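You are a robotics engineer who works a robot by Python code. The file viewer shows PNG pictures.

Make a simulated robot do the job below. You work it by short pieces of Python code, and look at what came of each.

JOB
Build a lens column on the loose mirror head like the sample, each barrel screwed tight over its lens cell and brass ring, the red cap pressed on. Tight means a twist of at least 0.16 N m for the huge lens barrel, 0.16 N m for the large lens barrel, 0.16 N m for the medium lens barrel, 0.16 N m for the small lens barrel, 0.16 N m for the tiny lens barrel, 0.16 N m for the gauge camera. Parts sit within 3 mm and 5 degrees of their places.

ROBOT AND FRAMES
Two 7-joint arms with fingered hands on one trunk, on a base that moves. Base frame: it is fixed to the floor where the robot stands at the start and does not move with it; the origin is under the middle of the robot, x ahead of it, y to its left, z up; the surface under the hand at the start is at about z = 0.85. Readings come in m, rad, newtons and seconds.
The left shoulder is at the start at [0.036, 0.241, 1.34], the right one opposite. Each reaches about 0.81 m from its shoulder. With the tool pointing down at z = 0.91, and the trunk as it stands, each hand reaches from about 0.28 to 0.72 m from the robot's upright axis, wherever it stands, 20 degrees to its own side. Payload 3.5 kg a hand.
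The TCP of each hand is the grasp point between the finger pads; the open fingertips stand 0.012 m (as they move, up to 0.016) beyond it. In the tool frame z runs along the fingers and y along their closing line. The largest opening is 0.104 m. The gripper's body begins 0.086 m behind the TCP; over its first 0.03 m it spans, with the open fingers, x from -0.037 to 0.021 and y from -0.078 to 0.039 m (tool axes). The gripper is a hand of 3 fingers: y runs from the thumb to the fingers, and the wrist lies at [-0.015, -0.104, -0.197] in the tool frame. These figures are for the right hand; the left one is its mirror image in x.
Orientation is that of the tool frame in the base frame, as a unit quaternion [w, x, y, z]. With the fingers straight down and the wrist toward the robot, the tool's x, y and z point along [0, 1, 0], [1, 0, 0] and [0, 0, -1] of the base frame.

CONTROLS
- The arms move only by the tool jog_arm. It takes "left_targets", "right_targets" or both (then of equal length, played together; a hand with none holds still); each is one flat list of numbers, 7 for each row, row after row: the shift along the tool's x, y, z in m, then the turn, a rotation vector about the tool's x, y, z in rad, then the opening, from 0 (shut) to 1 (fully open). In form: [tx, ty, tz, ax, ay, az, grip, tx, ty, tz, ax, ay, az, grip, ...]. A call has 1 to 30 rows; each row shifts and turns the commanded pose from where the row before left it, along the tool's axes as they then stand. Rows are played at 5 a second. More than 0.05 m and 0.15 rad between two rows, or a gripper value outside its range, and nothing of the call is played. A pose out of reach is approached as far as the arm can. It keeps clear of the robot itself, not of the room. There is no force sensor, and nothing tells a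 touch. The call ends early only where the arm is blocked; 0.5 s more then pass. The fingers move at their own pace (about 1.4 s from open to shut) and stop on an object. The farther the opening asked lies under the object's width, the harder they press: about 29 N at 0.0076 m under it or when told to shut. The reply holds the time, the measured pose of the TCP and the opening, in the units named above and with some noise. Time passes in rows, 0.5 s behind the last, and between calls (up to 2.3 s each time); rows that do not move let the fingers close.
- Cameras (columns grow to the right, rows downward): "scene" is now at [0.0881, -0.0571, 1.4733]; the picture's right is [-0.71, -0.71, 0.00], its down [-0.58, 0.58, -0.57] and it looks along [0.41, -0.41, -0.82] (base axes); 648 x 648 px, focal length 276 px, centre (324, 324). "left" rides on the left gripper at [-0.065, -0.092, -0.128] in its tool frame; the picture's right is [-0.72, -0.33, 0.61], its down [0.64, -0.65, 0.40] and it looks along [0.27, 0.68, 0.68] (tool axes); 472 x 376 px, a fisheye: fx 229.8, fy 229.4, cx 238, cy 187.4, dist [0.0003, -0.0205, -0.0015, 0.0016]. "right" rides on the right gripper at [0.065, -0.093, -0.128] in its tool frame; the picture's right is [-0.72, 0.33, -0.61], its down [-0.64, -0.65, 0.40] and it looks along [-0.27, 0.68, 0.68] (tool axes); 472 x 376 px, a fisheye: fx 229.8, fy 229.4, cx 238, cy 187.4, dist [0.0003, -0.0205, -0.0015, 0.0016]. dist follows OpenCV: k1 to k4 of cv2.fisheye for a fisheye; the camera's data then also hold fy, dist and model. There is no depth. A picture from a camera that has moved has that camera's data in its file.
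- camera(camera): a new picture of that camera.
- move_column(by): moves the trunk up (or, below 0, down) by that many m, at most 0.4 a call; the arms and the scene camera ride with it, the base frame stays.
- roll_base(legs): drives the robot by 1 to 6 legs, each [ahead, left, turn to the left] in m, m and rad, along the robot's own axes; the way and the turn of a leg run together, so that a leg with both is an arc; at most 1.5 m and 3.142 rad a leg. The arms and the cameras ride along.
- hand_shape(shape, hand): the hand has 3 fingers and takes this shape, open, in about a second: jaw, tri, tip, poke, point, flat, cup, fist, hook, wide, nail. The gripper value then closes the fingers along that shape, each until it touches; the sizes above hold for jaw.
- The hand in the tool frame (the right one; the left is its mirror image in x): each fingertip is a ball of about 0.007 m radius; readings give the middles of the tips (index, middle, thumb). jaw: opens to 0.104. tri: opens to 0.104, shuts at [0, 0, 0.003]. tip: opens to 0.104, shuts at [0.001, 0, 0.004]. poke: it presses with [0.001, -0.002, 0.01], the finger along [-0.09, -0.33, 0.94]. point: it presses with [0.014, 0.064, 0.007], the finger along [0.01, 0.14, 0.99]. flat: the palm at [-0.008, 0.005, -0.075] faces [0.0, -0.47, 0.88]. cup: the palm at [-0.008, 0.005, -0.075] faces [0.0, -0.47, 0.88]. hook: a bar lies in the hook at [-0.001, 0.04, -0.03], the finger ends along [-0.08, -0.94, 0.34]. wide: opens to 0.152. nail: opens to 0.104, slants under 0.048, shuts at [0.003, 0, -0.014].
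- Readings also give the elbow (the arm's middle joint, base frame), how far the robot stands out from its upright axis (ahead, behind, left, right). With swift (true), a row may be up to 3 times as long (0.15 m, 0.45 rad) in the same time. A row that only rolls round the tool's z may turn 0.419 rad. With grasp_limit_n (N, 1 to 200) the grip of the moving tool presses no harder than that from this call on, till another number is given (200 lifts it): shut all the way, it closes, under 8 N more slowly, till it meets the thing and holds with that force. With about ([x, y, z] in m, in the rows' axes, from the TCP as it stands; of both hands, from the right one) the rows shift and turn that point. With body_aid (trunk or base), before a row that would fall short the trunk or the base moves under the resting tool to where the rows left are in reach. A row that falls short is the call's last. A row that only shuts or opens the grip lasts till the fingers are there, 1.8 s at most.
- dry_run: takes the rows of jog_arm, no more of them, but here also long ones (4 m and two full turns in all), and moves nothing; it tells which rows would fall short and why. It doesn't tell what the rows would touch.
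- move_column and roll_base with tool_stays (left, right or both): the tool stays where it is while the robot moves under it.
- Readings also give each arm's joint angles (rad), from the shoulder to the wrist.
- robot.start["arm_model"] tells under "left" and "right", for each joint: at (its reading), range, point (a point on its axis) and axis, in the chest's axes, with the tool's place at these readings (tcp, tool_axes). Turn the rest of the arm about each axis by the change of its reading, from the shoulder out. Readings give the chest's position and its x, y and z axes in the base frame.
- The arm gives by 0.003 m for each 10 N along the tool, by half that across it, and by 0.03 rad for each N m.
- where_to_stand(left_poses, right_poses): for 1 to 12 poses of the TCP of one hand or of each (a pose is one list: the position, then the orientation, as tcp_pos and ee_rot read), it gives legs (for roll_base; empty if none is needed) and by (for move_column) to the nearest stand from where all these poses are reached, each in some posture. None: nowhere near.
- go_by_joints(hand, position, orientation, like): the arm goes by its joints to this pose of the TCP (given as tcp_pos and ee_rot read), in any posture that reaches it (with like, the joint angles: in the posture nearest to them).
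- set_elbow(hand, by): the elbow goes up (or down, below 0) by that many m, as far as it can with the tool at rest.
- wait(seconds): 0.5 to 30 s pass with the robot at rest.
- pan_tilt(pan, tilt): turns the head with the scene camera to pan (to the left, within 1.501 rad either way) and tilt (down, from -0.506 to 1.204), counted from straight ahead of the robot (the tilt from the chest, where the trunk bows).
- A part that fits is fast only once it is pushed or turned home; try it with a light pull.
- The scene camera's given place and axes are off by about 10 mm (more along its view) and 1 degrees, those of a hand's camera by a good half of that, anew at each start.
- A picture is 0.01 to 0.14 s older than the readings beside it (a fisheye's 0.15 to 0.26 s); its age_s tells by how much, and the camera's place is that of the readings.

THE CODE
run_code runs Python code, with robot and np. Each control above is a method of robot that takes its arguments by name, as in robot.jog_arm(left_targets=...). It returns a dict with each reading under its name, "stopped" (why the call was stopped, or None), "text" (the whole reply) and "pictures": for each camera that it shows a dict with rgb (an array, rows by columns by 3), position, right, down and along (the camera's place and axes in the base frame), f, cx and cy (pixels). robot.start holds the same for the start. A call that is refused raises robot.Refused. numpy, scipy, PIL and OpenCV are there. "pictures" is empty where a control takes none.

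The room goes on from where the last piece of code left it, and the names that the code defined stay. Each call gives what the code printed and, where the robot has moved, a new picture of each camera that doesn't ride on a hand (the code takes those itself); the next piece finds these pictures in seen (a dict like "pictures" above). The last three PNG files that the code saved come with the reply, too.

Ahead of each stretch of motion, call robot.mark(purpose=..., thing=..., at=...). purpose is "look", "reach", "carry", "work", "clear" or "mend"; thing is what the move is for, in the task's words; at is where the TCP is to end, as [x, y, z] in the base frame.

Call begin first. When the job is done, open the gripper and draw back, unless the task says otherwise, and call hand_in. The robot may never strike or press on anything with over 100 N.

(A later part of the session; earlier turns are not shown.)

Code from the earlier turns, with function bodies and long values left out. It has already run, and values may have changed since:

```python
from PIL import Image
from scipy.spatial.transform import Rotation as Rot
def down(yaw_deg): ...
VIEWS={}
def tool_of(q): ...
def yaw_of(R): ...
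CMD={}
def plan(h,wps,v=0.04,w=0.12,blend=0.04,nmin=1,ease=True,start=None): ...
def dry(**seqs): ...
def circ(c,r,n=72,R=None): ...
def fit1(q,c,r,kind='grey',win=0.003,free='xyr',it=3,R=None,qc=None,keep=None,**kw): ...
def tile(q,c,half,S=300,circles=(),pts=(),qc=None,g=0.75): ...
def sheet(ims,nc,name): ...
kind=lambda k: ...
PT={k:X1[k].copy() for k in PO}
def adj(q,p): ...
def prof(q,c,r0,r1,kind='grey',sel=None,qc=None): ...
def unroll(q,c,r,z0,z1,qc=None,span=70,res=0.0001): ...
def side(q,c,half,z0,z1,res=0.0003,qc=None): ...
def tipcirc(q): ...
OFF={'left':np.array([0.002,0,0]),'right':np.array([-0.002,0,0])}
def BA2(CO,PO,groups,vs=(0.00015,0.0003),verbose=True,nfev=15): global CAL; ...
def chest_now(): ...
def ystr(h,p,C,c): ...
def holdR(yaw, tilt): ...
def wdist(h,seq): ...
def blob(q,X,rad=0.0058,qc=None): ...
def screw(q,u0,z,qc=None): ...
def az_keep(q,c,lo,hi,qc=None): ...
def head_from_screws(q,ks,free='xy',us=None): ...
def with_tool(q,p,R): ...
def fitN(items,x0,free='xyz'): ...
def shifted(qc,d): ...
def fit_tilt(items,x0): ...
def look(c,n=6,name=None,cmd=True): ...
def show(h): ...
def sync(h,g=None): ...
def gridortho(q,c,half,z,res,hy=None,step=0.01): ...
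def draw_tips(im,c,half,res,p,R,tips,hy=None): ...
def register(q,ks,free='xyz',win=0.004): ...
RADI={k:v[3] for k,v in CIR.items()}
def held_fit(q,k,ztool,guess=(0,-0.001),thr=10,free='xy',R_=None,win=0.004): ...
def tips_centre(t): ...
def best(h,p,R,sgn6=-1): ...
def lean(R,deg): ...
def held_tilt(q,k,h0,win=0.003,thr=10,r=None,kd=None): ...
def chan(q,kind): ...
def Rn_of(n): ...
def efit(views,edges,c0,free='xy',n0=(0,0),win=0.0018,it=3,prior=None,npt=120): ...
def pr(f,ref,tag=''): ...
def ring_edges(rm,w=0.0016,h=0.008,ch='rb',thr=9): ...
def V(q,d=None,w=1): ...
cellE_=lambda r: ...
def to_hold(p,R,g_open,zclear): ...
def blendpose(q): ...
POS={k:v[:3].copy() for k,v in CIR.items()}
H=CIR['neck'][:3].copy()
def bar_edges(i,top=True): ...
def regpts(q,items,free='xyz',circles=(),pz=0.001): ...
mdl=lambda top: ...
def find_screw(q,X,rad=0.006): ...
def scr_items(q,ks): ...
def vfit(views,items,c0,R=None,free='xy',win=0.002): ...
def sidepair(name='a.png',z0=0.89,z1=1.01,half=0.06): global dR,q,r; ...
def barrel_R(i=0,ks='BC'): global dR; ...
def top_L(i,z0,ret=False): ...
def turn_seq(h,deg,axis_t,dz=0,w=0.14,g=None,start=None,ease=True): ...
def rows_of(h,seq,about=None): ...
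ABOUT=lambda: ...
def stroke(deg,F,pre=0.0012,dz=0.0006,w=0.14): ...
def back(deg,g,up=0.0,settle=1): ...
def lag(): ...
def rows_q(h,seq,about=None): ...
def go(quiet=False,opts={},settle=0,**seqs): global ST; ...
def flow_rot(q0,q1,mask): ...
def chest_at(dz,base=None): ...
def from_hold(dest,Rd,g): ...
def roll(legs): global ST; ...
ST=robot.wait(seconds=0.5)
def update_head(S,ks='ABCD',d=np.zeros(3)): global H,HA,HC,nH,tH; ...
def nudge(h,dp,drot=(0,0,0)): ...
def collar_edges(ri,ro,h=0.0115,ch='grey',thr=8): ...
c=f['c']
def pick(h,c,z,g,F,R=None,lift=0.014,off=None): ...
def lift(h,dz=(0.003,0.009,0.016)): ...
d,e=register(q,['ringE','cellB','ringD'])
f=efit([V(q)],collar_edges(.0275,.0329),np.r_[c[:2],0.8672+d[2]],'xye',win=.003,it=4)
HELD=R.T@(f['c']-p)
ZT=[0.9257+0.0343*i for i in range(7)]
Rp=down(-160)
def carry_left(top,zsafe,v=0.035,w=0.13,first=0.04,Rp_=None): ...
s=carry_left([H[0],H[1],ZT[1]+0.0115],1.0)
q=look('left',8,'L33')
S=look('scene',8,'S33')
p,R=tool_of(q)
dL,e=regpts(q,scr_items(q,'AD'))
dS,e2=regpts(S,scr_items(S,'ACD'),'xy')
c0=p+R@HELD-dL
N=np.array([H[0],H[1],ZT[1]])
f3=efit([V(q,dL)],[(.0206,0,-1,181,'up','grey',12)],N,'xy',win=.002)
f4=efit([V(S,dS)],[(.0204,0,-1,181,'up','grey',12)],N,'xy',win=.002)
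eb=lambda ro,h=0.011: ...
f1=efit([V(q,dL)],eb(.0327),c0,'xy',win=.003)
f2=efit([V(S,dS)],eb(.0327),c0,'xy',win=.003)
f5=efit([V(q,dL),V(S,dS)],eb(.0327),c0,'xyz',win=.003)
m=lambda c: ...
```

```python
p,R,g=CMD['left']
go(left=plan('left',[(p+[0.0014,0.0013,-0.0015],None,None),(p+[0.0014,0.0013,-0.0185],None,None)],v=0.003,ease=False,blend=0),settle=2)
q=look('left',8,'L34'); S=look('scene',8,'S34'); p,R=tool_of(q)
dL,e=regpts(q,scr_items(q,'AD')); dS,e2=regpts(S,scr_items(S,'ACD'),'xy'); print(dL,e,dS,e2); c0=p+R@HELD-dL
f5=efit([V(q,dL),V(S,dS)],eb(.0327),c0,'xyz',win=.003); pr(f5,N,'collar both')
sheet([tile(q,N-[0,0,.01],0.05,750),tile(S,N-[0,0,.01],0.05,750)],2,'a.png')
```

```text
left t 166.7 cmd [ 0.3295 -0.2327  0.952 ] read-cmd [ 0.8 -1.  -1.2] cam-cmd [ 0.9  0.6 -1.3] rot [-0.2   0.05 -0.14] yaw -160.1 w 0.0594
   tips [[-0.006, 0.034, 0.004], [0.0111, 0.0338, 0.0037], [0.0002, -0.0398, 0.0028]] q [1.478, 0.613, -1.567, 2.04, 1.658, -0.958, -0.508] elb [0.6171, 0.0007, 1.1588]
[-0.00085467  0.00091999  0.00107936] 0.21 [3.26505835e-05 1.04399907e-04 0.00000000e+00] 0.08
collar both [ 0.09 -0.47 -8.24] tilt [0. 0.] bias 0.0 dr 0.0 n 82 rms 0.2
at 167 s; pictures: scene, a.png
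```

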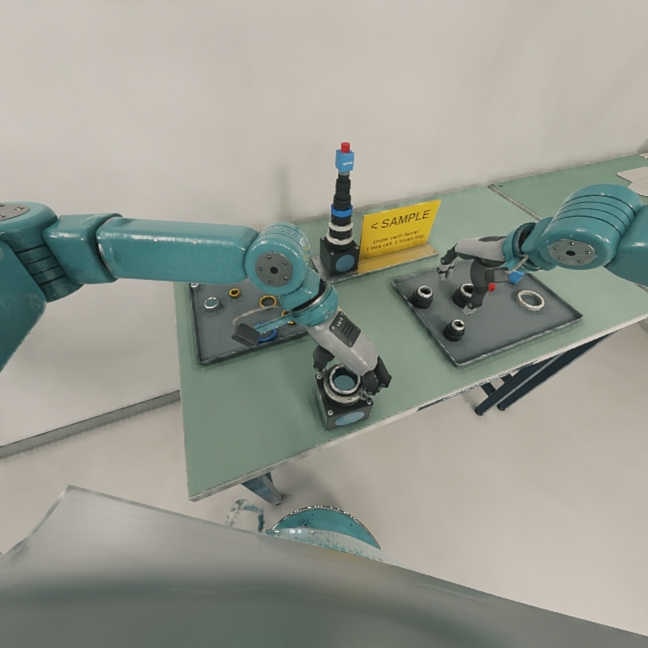

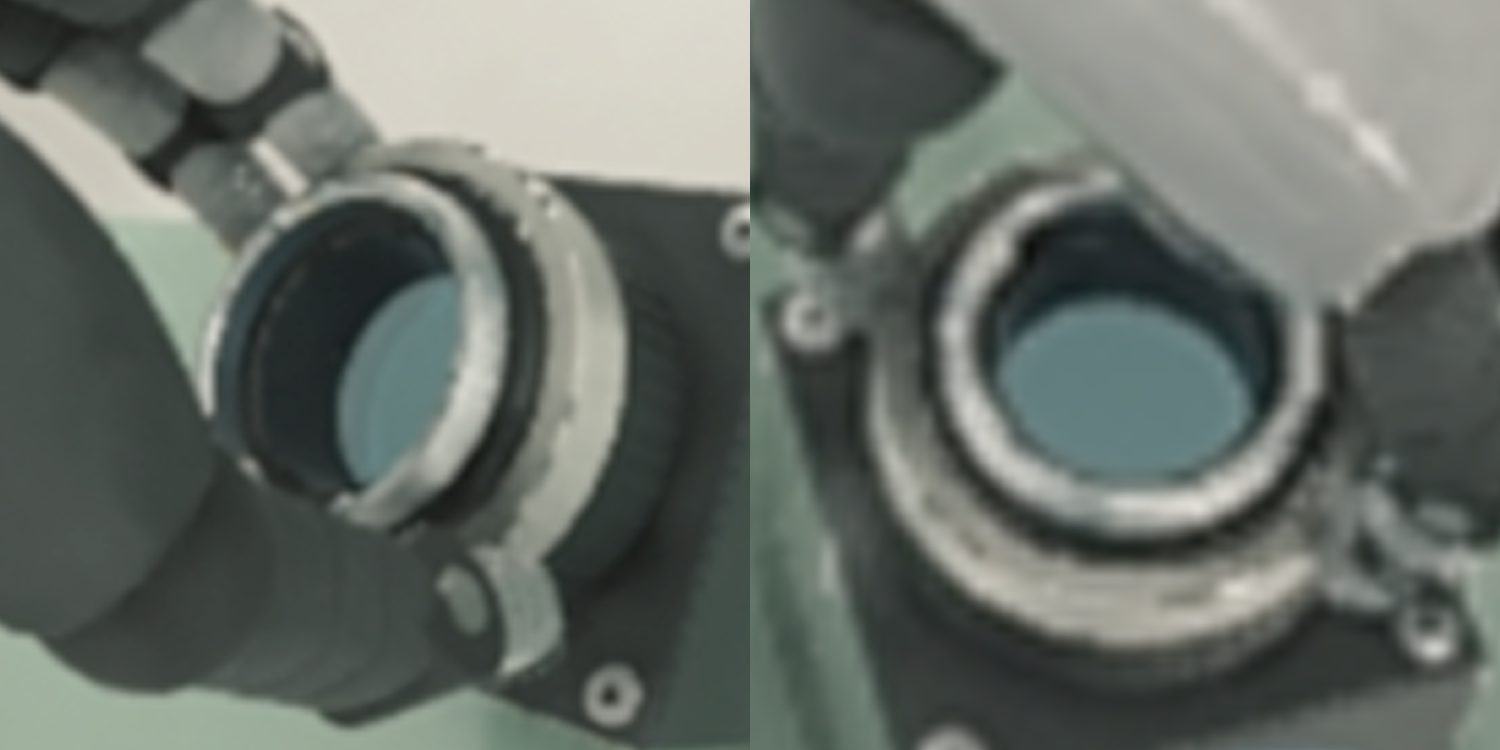

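```python
def to_tray(k,yaw,g_rel,g,ztop,zh=0.893,thing=None,prev=None):
    p,R,_=CMD['left']; Rk=down(yaw); pk=POS[k]-Rk@OFF['left']; y0=yaw_of(R); zs=ztop+0.028; d=np.r_[(pk-p)[:2]/np.linalg.norm((pk-p)[:2]),0]
    s=[(p,R,g_rel)]+plan('left',[([p[0],p[1],zs],None,None),(np.r_[p[:2],zs+0.004]+0.07*d,down(y0+0.25*(yaw-y0)),None),([pk[0],pk[1],zh+0.025],Rk,g),([pk[0],pk[1],zh],Rk,g)],v=0.04,w=0.14,blend=0.02,start=[p,R,g_rel])
    robot.mark(purpose="clear",thing=prev,at=[float(p[0]),float(p[1]),float(zs)])
    go(left=s[:3],quiet=True)
    robot.mark(purpose="reach",thing=thing,at=[float(pk[0]),float(pk[1]),0.867])
    go(left=s[3:],settle=3)
    return look('left',6)
def to_tray(k,yaw,g_rel,g,ztop,zh=0.893,thing=None,prev=None):
    p,R,_=CMD['left']; Rk=down(yaw); pk=POS[k]-Rk@OFF['left']; y0=yaw_of(R); zs=ztop+0.028; d=np.r_[(pk-p)[:2]/np.linalg.norm((pk-p)[:2]),0]
    robot.mark(purpose="clear",thing=prev,at=[float(v) for v in p])
    go(left=[(p,R,g_rel)],quiet=True)
    s=plan('left',[([p[0],p[1],zs],None,None),(np.r_[p[:2],zs+0.004]+0.07*d,down(y0+0.25*(yaw-y0)),None),([pk[0],pk[1],zh+0.025],Rk,g),([pk[0],pk[1],zh],Rk,g)],v=0.04,w=0.14,blend=0.02)
    robot.mark(purpose="reach",thing=thing,at=[float(pk[0]),float(pk[1]),0.867])
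    go(left=s,settle=3)
    return look('left',6)
def tips_for(g):
    y=0.0075+0.052*g; return [[-0.006,y,0.004],[0.011,y,0.004],[0,-y-0.001,0.003]]
def survey(q,k,refs,g,R=None,zplane=0.866):
    d,e=register(q,refs+[k]); c=fit1(q,POS[k]+d,RADI[k],kind(k),0.003,'xy')[0][:3]; R=CMD['left'][1] if R is None else R
    print('reg',np.round(d*1e3,1),e,'part',np.round((c-POS[k]-d)*1e3,1))
    im=draw_tips(gridortho(q,c,0.075,zplane,0.0002),c,0.075,0.0002,c-R@OFF['left'],R,tips_for(g))
    Image.fromarray(np.hstack([im,tile(look('scene'),H+[0,0,.04],0.07,750)])).save('a.png'); return c,d
q=to_tray('cellB',-35,0.78,0.52,ZT[1],thing="large lens cell",prev="big white collar")
c,d=survey(q,'cellB',['cellD','ringC'],0.5)
```

```text
left t 172.6 cmd [ 0.6775 -0.3593  0.893 ] read-cmd [-0.4 -1.7  0.3] cam-cmd [-0.7  0.7  0.5] rot [-0.1  -0.01 -0.2 ] yaw -35.2 w 0.054
   tips [[-0.006, 0.0342, 0.0041], [0.012, 0.0339, 0.0038], [0.0004, -0.0343, 0.0031]] q [1.407, 0.552, -1.527, 1.274, 0.75, -1.141, 1.267] elb [0.604, -0.0125, 1.1444]
reg [1.5 1.1 0.1] 0.29 part [ 0.   0.3 -0. ]
at 173 s; pictures: scene, a.png
```

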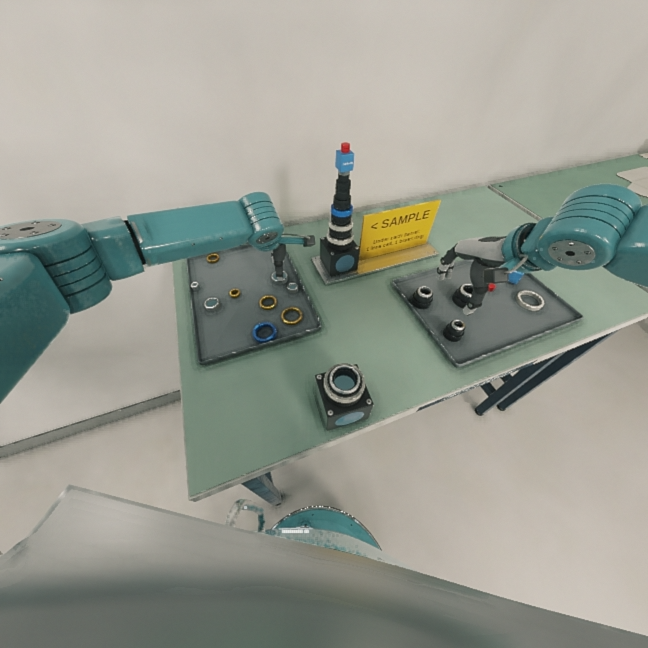

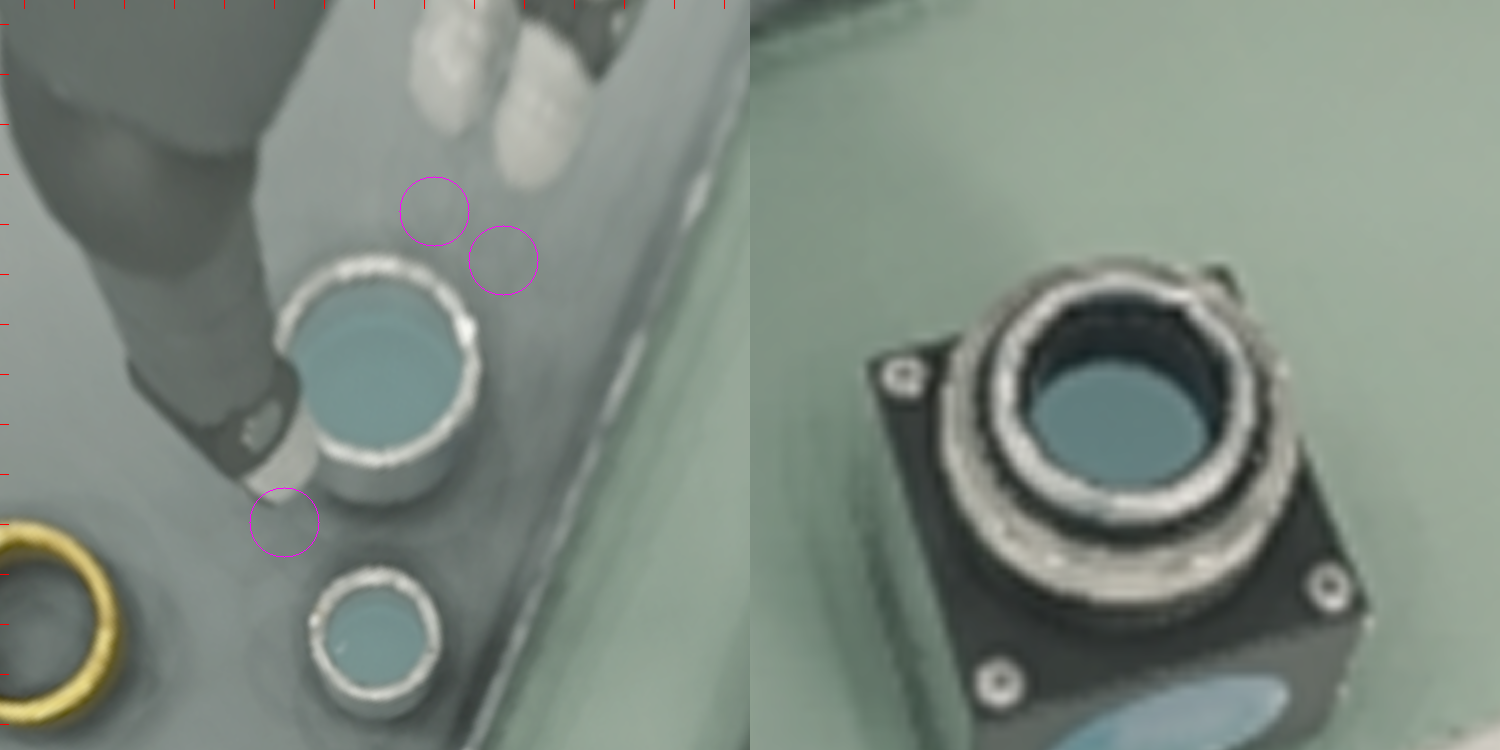

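```python
S=look('scene',4); q=look('left',4)
Image.fromarray(S['rgb']).resize((1100,1100),Image.BICUBIC).save('a.png')
Image.fromarray(q['rgb']).resize((944,752),Image.BICUBIC).save('b.png')
print(ST['text'])
```

```text
t: 172.6
left_tcp_pos: [0.6771, -0.361, 0.8933]
left_ee_rot: [0.001, 0.888, 0.459, -0.001]
left_width: 0.054
left_shape: jaw
left_fingertips: [[-0.006, 0.0342, 0.0041], [0.012, 0.0339, 0.0038], [0.0004, -0.0343, 0.0031]]
left_joint angles: [1.407, 0.552, -1.527, 1.274, 0.75, -1.141, 1.267]
left_elbow: [0.604, -0.0125, 1.1444]
right_tcp_pos: [0.3078, -0.5026, 0.9864]
right_ee_rot: [0.002, 0.867, 0.498, 0.003]
right_width: 0.0757
right_shape: jaw
right_fingertips: [[0.0057, 0.0444, 0.0042], [-0.0114, 0.0459, 0.0043], [0.0007, -0.0467, 0.0029]]
right_joint angles: [1.656, 0.782, -1.642, 1.808, 1.1, -0.967, 0.752]
right_elbow: [-0.0705, -0.4524, 1.2091]
left joints allow a turn about the tool's z of: [1.396, -1.047]
trunk travel left (down, up): [-0.314, 0.44]
robot x, y, heading: [0.1131, 0.0356, -0.957]
stands out: [0.711, 0.24, 0.441, 0.498]
chest position: [0.1376, 0.0026, 1.2196]
chest axes: [[0.572, -0.8119, -0.1166], [0.8175, 0.576, 0.0], [0.0672, -0.0953, 0.9932]]
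head pan, tilt: [0.199, 0.902]
at 173 s; pictures: a.png, b.png
```

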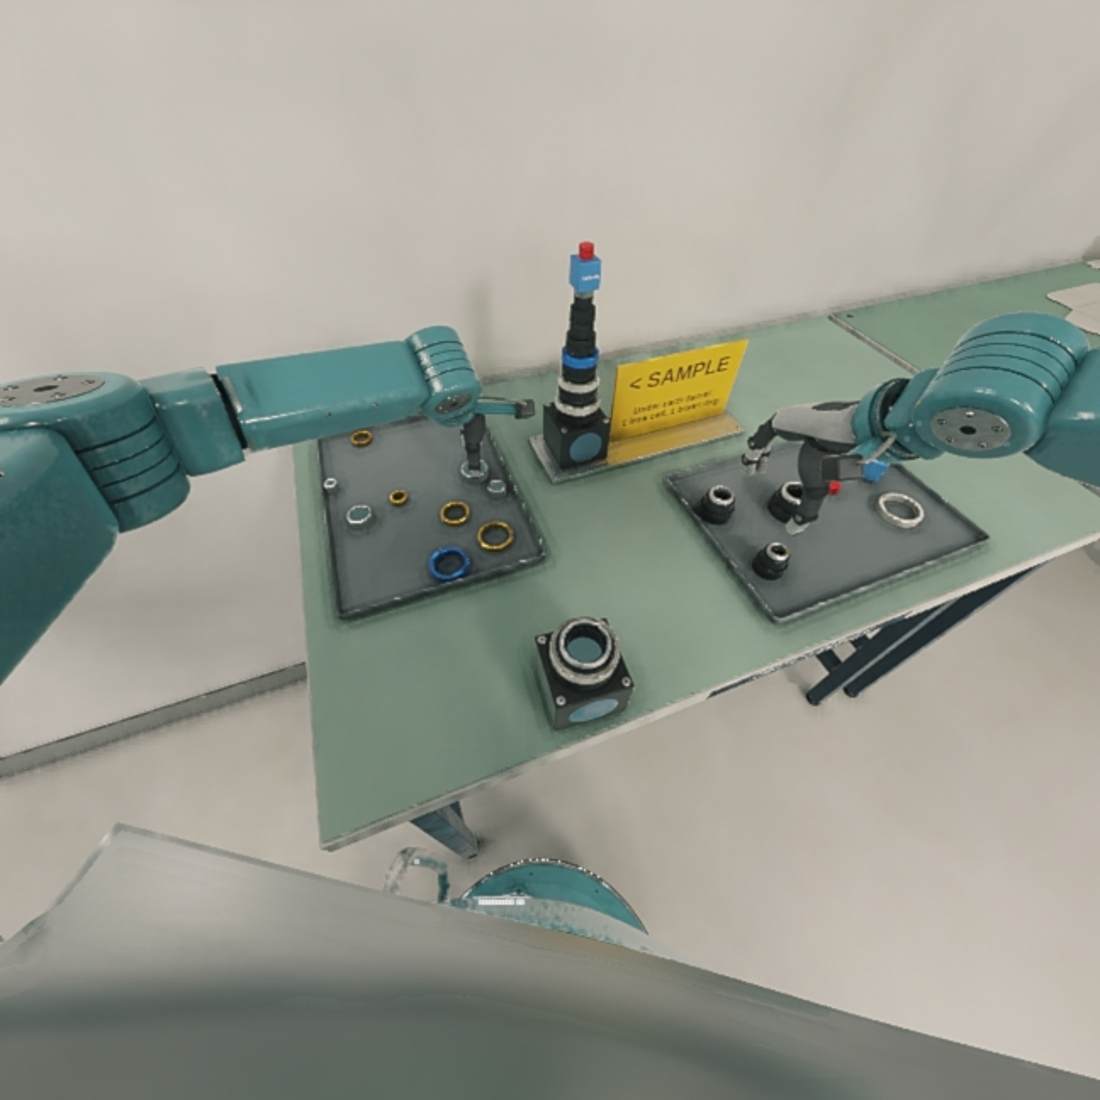

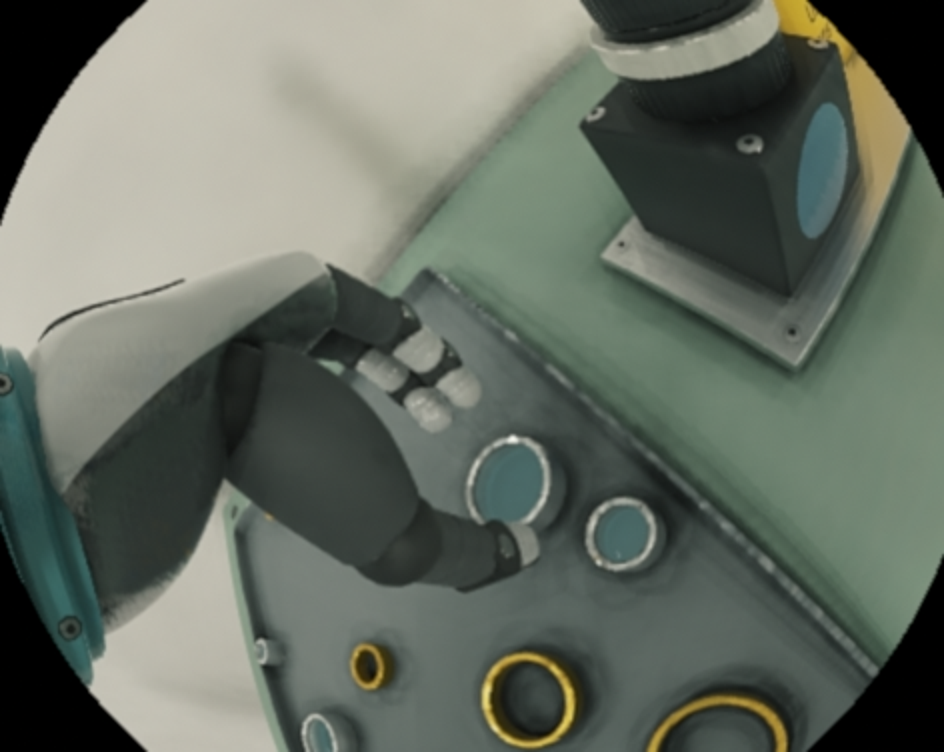

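```python
robot.mark(purpose="reach",thing="large lens cell",at=[float(c[0]),float(c[1]),0.8694])
q0=pick('left',c,0.8693+d[2],0.5,10)
print(held_fit(q0,'cellB',-0.0003)[::2])
robot.mark(purpose="carry",thing="large lens cell",at=[float(H[0]),float(H[1]),0.9685])
q=lift('left')
hf=held_fit(q,'cellB',-0.0003); print(hf[::2],len(hf[1])); hz=held_fit(q,'cellB',-0.0003,free='xyz'); print(hz[::2])
p,R=tool_of(q)
sheet([tile(q0,tool_of(q0)[0],0.045,500),tile(q,p,0.045,500,circles=[circ(p+R@hf[0],RADI['cellB'],40)],pts=hf[1])],2,'a.png')
```

```text
left t 175.4 cmd [ 0.6789 -0.3579  0.8694] read-cmd [0.4 0.4 0.3] cam-cmd [ 0.9  0.1 -1.7] rot [-0.15  0.01 -0.4 ] yaw -35.4 w 0.032
   tips [[-0.0055, 0.022, 0.0045], [0.0116, 0.0226, 0.0037], [0.0004, -0.0272, 0.0037]] q [1.363, 0.539, -1.531, 1.23, 0.719, -1.093, 1.272] elb [0.5987, -0.0144, 1.1318]
(array([ 0.001305  , -0.00097834, -0.00029996]), 0.28)
left t 176.8 cmd [ 0.6789 -0.3579  0.8854] read-cmd [0.1 0.5 0.5] cam-cmd [0.2 0.8 0.1] rot [-0.09  0.02 -0.33] yaw -35.3 w 0.0328
   tips [[-0.0055, 0.022, 0.0045], [0.0111, 0.0221, 0.0034], [0.0004, -0.0272, 0.0037]] q [1.398, 0.555, -1.541, 1.264, 0.747, -1.117, 1.272] elb [0.6078, -0.0067, 1.1415]
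(array([ 0.00071677, -0.00050299, -0.00029997]), 0.36) 48
(array([-0.00022385, -0.00234333, -0.00247924]), 0.26)
at 177 s; pictures: scene, a.png
```

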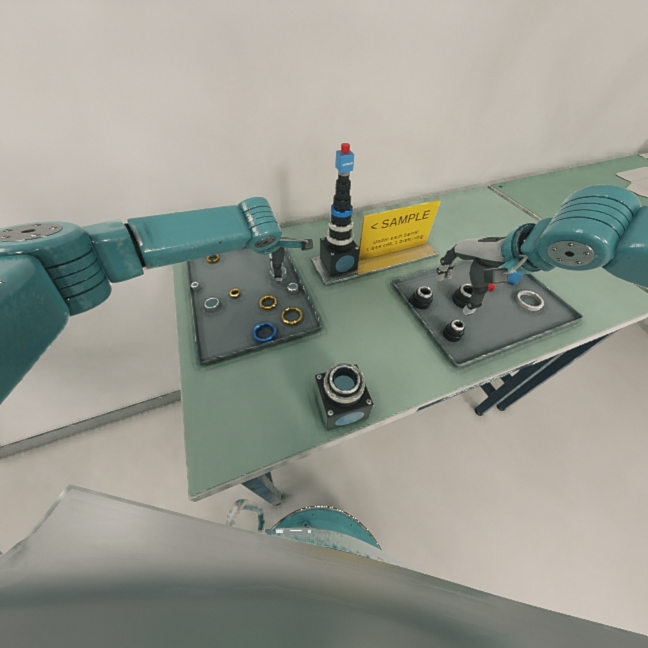

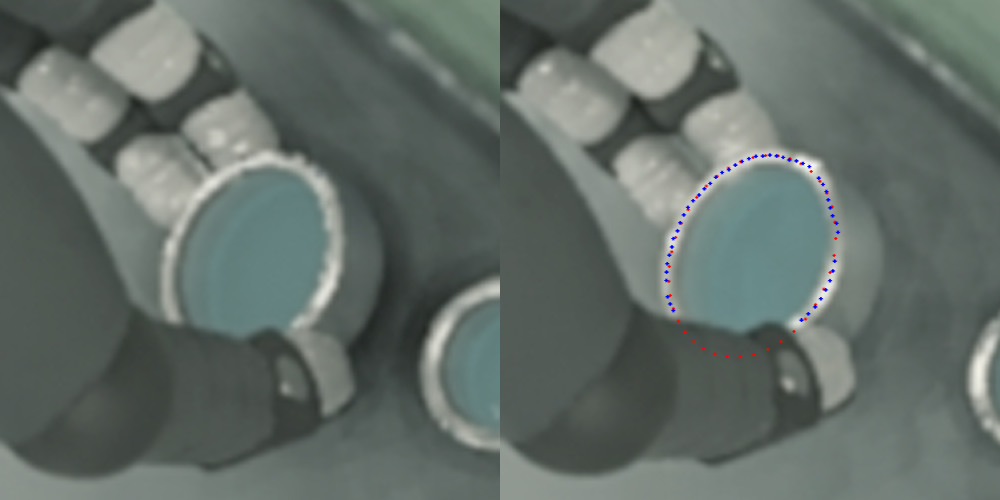

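```python
q=look('left',8); p,R=tool_of(q)
print(tips_centre(q['tips']))
for nm,qq in (('floor',q0),('lifted',q)):
    p,R=tool_of(qq); c0=p+R@np.array([0.001,-0.001,-0.0005])
    for fr in ('xy','xyz','xyab','xyzab'):
        f=efit([V(qq)],cellE_(RADI['cellB']),c0,fr,win=0.002); print(nm,fr,np.round(R.T@(f['c']-p)*1e3,2),f['tilt'],f['n'],f['rms'])
S=look('scene',8)
p,R=tool_of(q)
f=efit([V(q)],cellE_(RADI['cellB']),p+R@np.array([0.001,-0.001,-0.0005]),'xy',win=0.002)
sheet([tile(q,p,0.04,600,circles=[circ(f['c'],RADI['cellB'],40),circ(f['c']-[0,0,0.0135],0.0201,40)],g=0.6),tile(q0,tool_of(q0)[0],0.04,600,circles=[circ(f['c']-[0,0,.016],RADI['cellB'],40),circ(f['c']-[0,0,0.0295],0.0201,40)],g=0.6)],2,'a.png')
```

```text
(array([ 0.0029, -0.0019]), np.float64(0.0254))
floor xy [ 1.21 -1.16 -0.5 ] [0. 0.] 86 0.25
floor xyz [ 0.97 -1.61 -1.03] [0. 0.] 85 0.22
floor xyab [ 1.18 -1.14 -0.5 ] [-0.3 -0.7] 87 0.24
floor xyzab [ 1.69 -0.23  0.65] [-1. -1.] 88 0.23
lifted xy [ 0.63 -0.7  -0.5 ] [0. 0.] 82 0.35
lifted xyz [-0.21 -2.36 -2.47] [0. 0.] 80 0.24
lifted xyab [ 0.55 -0.62 -0.5 ] [-0.9 -1.9] 82 0.22
lifted xyzab [ 0.5  -0.72 -0.62] [-0.8 -1.8] 82 0.22
at 177 s; pictures: a.png
```

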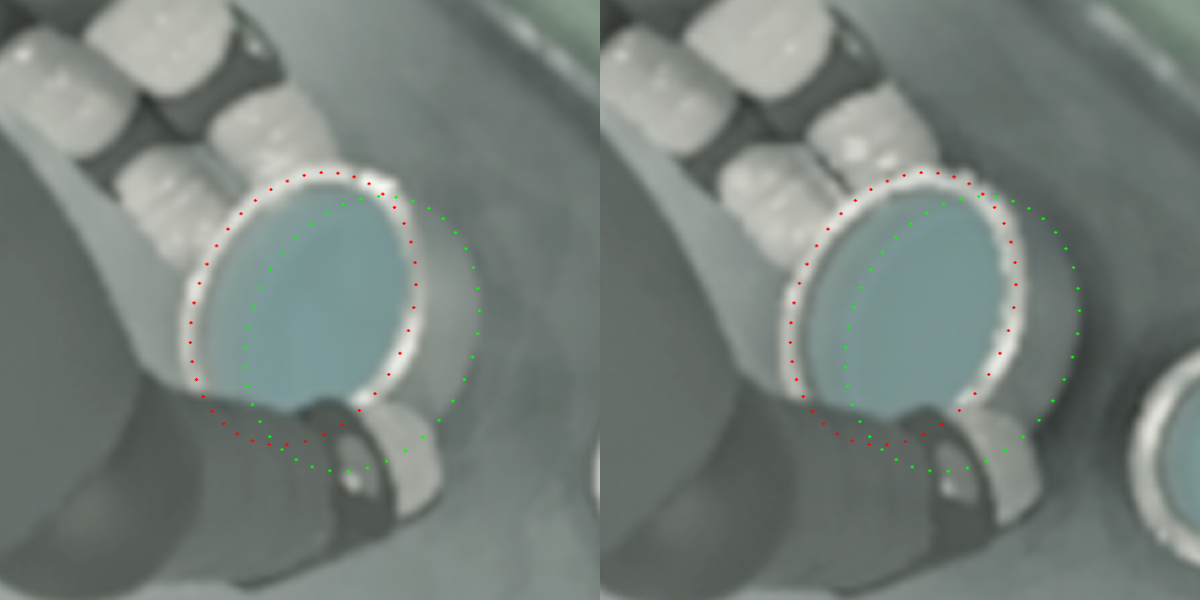

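```python
HELD=np.array([0.0007,-0.0008,-0.0005])
s=carry_left([H[0],H[1],ZT[1]+0.0165],0.995)
dry(left=s)
robot.mark(purpose="carry",thing="large lens cell",at=[float(H[0]),float(H[1]),0.9685])
go(left=s,settle=3)
q=look('left',8); S=look('scene',8); r=look('right',6)
T=np.array([H[0],H[1],ZT[1]])
sheet([tile(q,T,0.07,600,circles=[circ(T,0.0239,40)]),tile(S,T,0.07,600,circles=[circ(T,0.0239,40)]),tile(r,T,0.07,600,circles=[circ(T,0.0239,40)])],3,'a.png')
```

```text
21 rows: every row is in reach
left t 181.7 cmd [ 0.3309 -0.2338  0.976 ] read-cmd [ 0.6 -0.3 -1.2] cam-cmd [ 0.9 -1.4 -1.2] rot [-0.09 -0.   -0.14] yaw -160.1 w 0.033
   tips [[-0.0055, 0.022, 0.0045], [0.0111, 0.0221, 0.0034], [-0.0003, -0.0255, 0.0032]] q [1.496, 0.611, -1.518, 2.044, 1.695, -1.005, -0.492] elb [0.6167, -0.0011, 1.173]
at 182 s; pictures: scene, a.png
```

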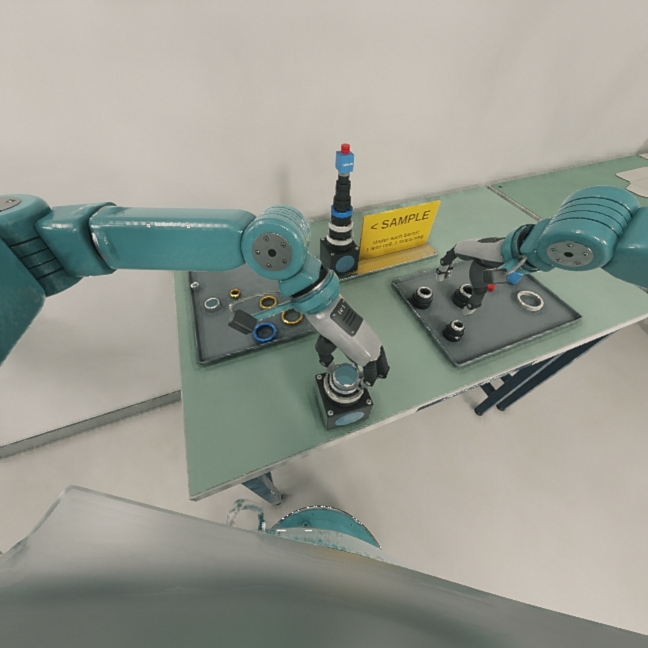

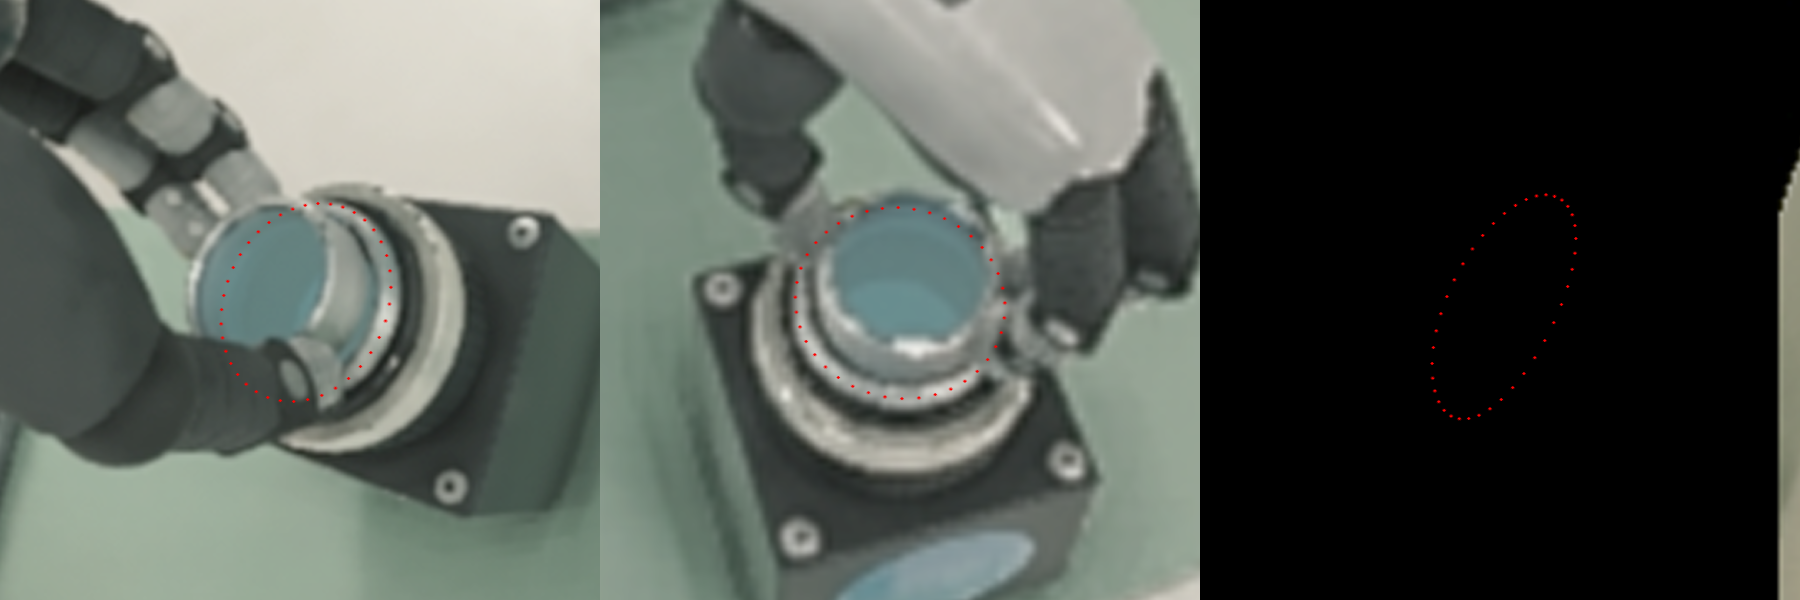

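```python
def regv(q,d0=np.zeros(3),free='xyz',pz=0.001,ks='ABCD',minsc=25):
    it=[];info={}
    for k in ks:
        u,n,sc=find_screw(q,PT['scr'+k]+d0,0.004); info[k]=(n,round(sc))
        if n>=14 and sc>minsc: it.append((PT['scr'+k],u,1.0))
    d,e=regpts(q,it,free,pz=pz); print(q['cam'],'reg',np.round(d*1e3,2),e,info); return d
dL=regv(q); dS=regv(S,free='xy')
def neck_edges(i):  # neck on which stage i's parts go
    return [(0.0243-0.00375*i,0,-1,70,'up','grey',10),(0.0277-0.00375*i,-0.005,-1,60,'down','grey',10)]
p,R=tool_of(q)
for nm,vs in (('L',[V(q,dL)]),('S',[V(S,dS)]),('LS',[V(q,dL),V(S,dS)])):
    fn=efit(vs,neck_edges(1),T,'xy' if len(vs)==1 else 'xyz',win=0.0015); pr(fn,T,'neck '+nm)
    fc=efit(vs,cellE_(RADI['cellB']),p+R@HELD-dL,'xy' if len(vs)==1 else 'xyz',win=0.002); pr(fc,T,'cell '+nm)
fc2=efit(vs,cellE_(RADI['cellB']),fc['c'],'xyzab',win=0.0015); pr(fc2,T,'cell tilt')
fb=efit(vs,[(0.0201,-0.0135,-1,70,'down','grey',8)],fc['c'],'xy',win=0.0015); pr(fb,T,'cell bottom')
print('in tool',np.round(R.T@(fc['c']+dL-p)*1e3,1))
sheet([tile(v[0],T+[0,0,.006],0.04,700,circles=[circ(T,0.0206,40),circ(T-[0,0,.005],0.0239,40),circ(fc['c'],RADI['cellB'],40),circ(fc['c']-[0,0,.0135],0.0201,40)],qc=v[1]) for v in vs],2,'a.png')
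```

```text
left reg [0.24 0.59 1.46] 0.21 {'A': (24, 67), 'B': (0, 1), 'C': (11, 18), 'D': (24, 65)}
scene reg [-0.08  0.04  0.  ] 0.1 {'A': (24, 43), 'B': (7, 6), 'C': (24, 45), 'D': (24, 49)}
neck L [-0.13 -0.21  0.  ] tilt [0. 0.] bias 0.0 dr 0.0 n 43 rms 0.24
cell L [-0.78  0.12 15.05] tilt [0. 0.] bias 0.0 dr 0.0 n 51 rms 0.34
neck S [-0.05  0.56  0.  ] tilt [0. 0.] bias 0.0 dr 0.0 n 77 rms 0.3
cell S [-0.8  -0.33 15.05] tilt [0. 0.] bias 0.0 dr 0.0 n 74 rms 0.32
neck LS [-0.24  0.07  0.19] tilt [0. 0.] bias 0.0 dr 0.0 n 122 rms 0.34
cell LS [-0.77 -0.02 15.03] tilt [0. 0.] bias 0.0 dr 0.0 n 126 rms 0.33
cell tilt [-0.85 -0.19 14.94] tilt [-2.1  2.3] bias 0.0 dr 0.0 n 132 rms 0.25
cell bottom [ 0.14 -0.85 15.03] tilt [0. 0.] bias 0.0 dr 0.0 n 57 rms 0.27
in tool [-0.  -0.5 -0.5]
at 182 s; pictures: a.png
```

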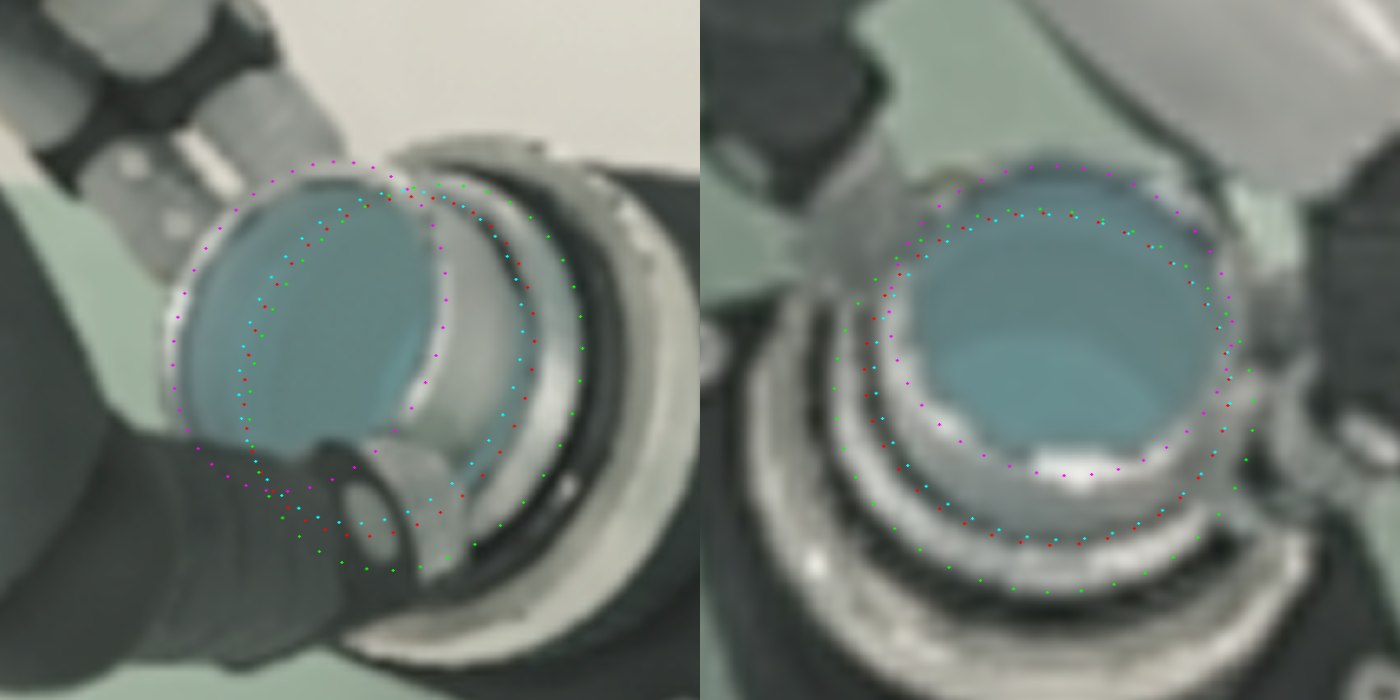

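```python
def adjusted(h,pivot,rot_deg,dp_mm):
    p,R,g=CMD[h]; Q=Rot.from_rotvec(np.radians(np.r_[rot_deg,0][:3])).as_matrix(); pv=np.array(pivot)
    return pv+Q@(p-pv)+np.array(dp_mm)*1e-3,Q@R
pb=fc['c']+dL-[0,0,0.0135]
p1,R1=adjusted('left',pb,(1.5,1.4),(-0.1,0.85,0))
robot.mark(purpose="carry",thing="large lens cell",at=[float(H[0]),float(H[1]),0.971])
go(left=[(p1,R1,0.0),(p1-[0,0,0.001],R1,0.0),(p1-[0,0,0.003],R1,0.0),(p1-[0,0,0.0045],R1,0.0)],settle=2)
q=look('left',8); S=look('scene',8)
dL=regv(q,dL); dS=regv(S,free='xy'); vs=[V(q,dL),V(S,dS)]
p,R=tool_of(q)
fc=efit(vs,cellE_(RADI['cellB']),p+R@np.array([0,-.0005,-.0005])-dL,'xyzab',win=0.0015); pr(fc,T,'cell'); print('in tool',np.round(R.T@(fc['c']+dL-p)*1e3,1))
sheet([tile(v[0],T+[0,0,.006],0.04,700,circles=[circ(T,0.0206,40),circ(fc['c'],RADI['cellB'],40)],qc=v[1]) for v in vs],2,'a.png')
```

```text
left t 183.0 cmd [ 0.331  -0.2332  0.9715] read-cmd [-0.2  0.3  0.1] cam-cmd [-0.   0.4 -0.8] rot [-0.17  0.2  -0.13] yaw -160.1 w 0.0328
   tips [[-0.0055, 0.022, 0.0045], [0.0111, 0.0221, 0.0034], [-0.0003, -0.0255, 0.0032]] q [1.477, 0.614, -1.511, 2.018, 1.731, -1.011, -0.527] elb [0.6165, 0.0011, 1.1676]
left reg [-0.59  0.57  0.73] 0.2 {'A': (24, 71), 'B': (0, 1), 'C': (13, 27), 'D': (24, 65)}
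scene reg [-0.09  0.04  0.  ] 0.1 {'A': (24, 42), 'B': (6, 9), 'C': (24, 47), 'D': (24, 52)}
cell [ 0.15  0.4  11.23] tilt [-1.7  1.9] bias 0.0 dr 0.0 n 142 rms 0.27
in tool [ 0.  -0.3 -0.5]
at 183 s; pictures: scene, a.png
```

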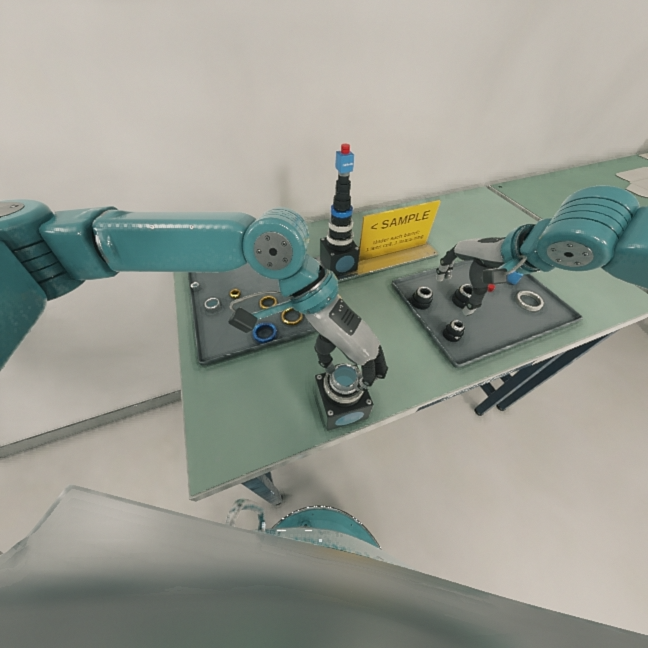

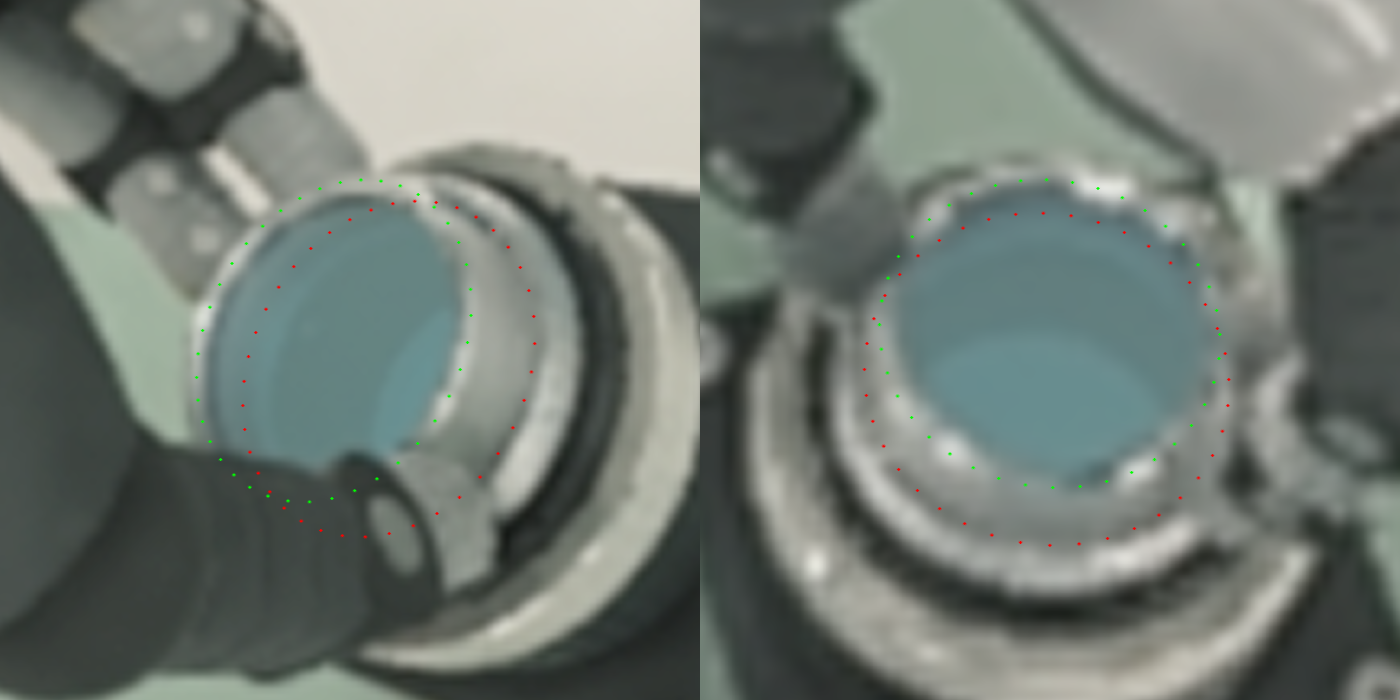

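```python
print(list(VIEWS))
cT=np.array([0.69,-0.27,0.866])
im=gridortho(S,cT,0.22,0.866,0.0005)
cand={'ringB':(-60,0.5),'cellC':(-45,0.42),'ringC':(-60,0.43),'blue':(-105,0.52),'cellD':(-30,0.33),'ringD':(-40,0.35),'cellE':(-25,0.25),'ringE':(-50,0.28)}
for k,(y,g) in cand.items():
    im=draw_tips(im,cT,0.22,0.0005,POS[k]-down(y)@OFF['left'],down(y),tips_for(g))
Image.fromarray(im).save('a.png')
C,cc=chest_now()
print(' '*6,''.join('%-9d'%y for y in range(-270,180,90)))
for k in cand: print('%-6s'%k,ystr('left',np.r_[POS[k][:2],0.866],C,cc))
```

```text
['L3', 'L4', 'S4', 'L0', 'L1', 'L2', 'R0', 'R2', 'S0', 'S2', 'L4b', 'L5', 'L6', 'L7', 'S7', 'L8', 'S8', 'L9', 'S9', 'L10', 'S10', 'L11', 'L12', 'L13', 'L14', 'S14', 'L15', 'L16', 'L17', 'L18', 'L19', 'L20', 'S20', 'L21', 'S21', 'L22', 'S22', 'L23', 'S23', 'L23b', 'L14b', 'L20b', 'L11b', 'L6b', 'S24', 'L25', 'S25', 'R25', 'R26', 'R25b', 'R26b', 'R27', 'R28', 'S28', 'R29', 'L29', 'S29', 'RAend0', 'RAend1', 'RAend2', 'S30', 'L31', 'R31', 'S31', 'L32', 'L33', 'S33', 'L34', 'S34']
       -270     -180     -90      0        90       
ringB  ........############################........#
cellC  ##.........###########################.......
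ringC  ...........########################..........
blue   #############################################
cellD  ..............#################..............
ringD  ......................#####..................
cellE  ................##################...........
ringE  .............######################..........
at 183 s; pictures: a.png
```

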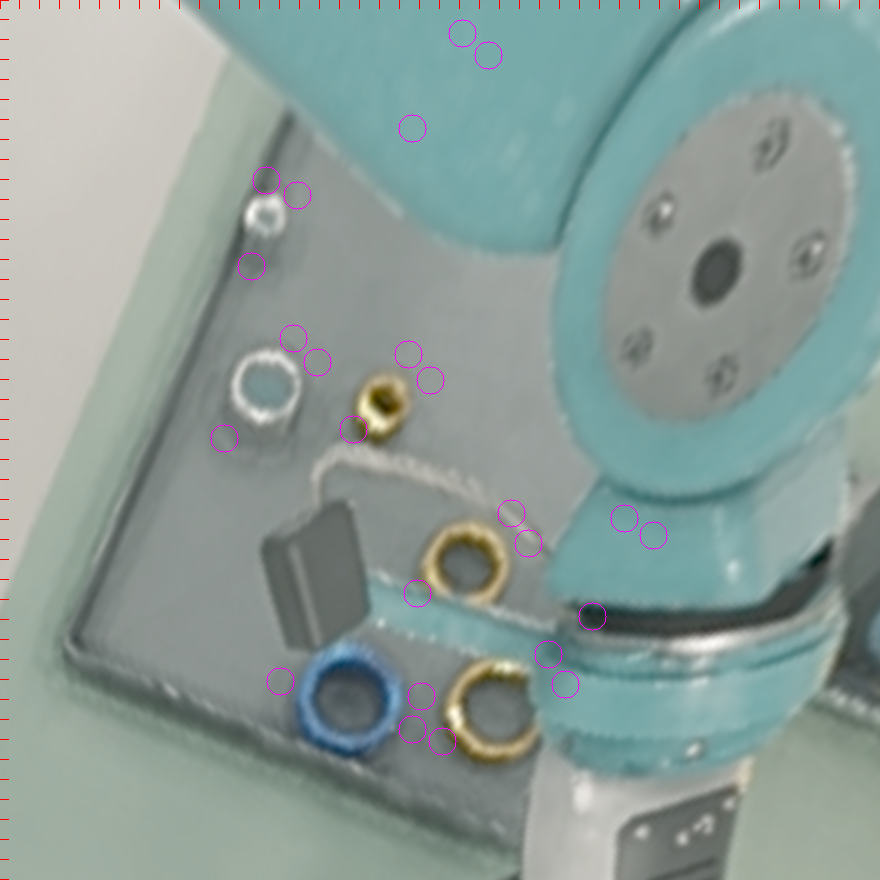

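```python
q=to_tray('ringB',-62,0.47,0.5,ZT[1]+0.008,thing='large brass ring',prev='large lens cell')
c,d=survey(q,'ringB',['ringC','cellD'],0.5)
S=look('scene',8); dS=regv(S,free='xy')
fc=efit([V(S,dS)],cellE_(RADI['cellB']),T+[0,0,0.0083],'xyab',win=0.0015); pr(fc,T,'cell')
fc=efit([V(S,dS)],cellE_(RADI['cellB']),T+[0,0,0.0083],'z',win=0.0015); pr(fc,T,'cell')
sheet([tile(S,T+[0,0,.006],0.04,600,circles=[circ(T+[0,0,0.0083],RADI['cellB'],40)],qc=V(S,dS)[1]),tile(q,c,0.06,600)],2,'b.png')
```

```text
left t 187.9 cmd [ 0.5564 -0.3009  0.893 ] read-cmd [0.9 1.5 0. ] cam-cmd [0.  1.6 0.3] rot [-0.2  -0.1  -0.15] yaw -62.2 w 0.0518
   tips [[-0.0065, 0.0319, 0.0047], [0.0112, 0.0331, 0.004], [-0.0001, -0.034, 0.0024]] q [1.344, 0.78, -1.557, 1.876, 0.672, -1.112, 1.171] elb [0.6291, 0.0537, 1.1383]
reg [ 1.2 -1.9 -1. ] 0.48 part [-0.  -0.1  0. ]
scene reg [0.05 0.09 0.  ] 0.11 {'A': (24, 48), 'B': (13, 14), 'C': (24, 52), 'D': (24, 55)}
cell [ 0.27 -0.36  8.3 ] tilt [0.9 2.4] bias 0.0 dr 0.0 n 95 rms 0.29
cell [0.   0.   9.48] tilt [0. 0.] bias 0.0 dr 0.0 n 93 rms 0.28
at 188 s; pictures: scene, a.png, b.png
```

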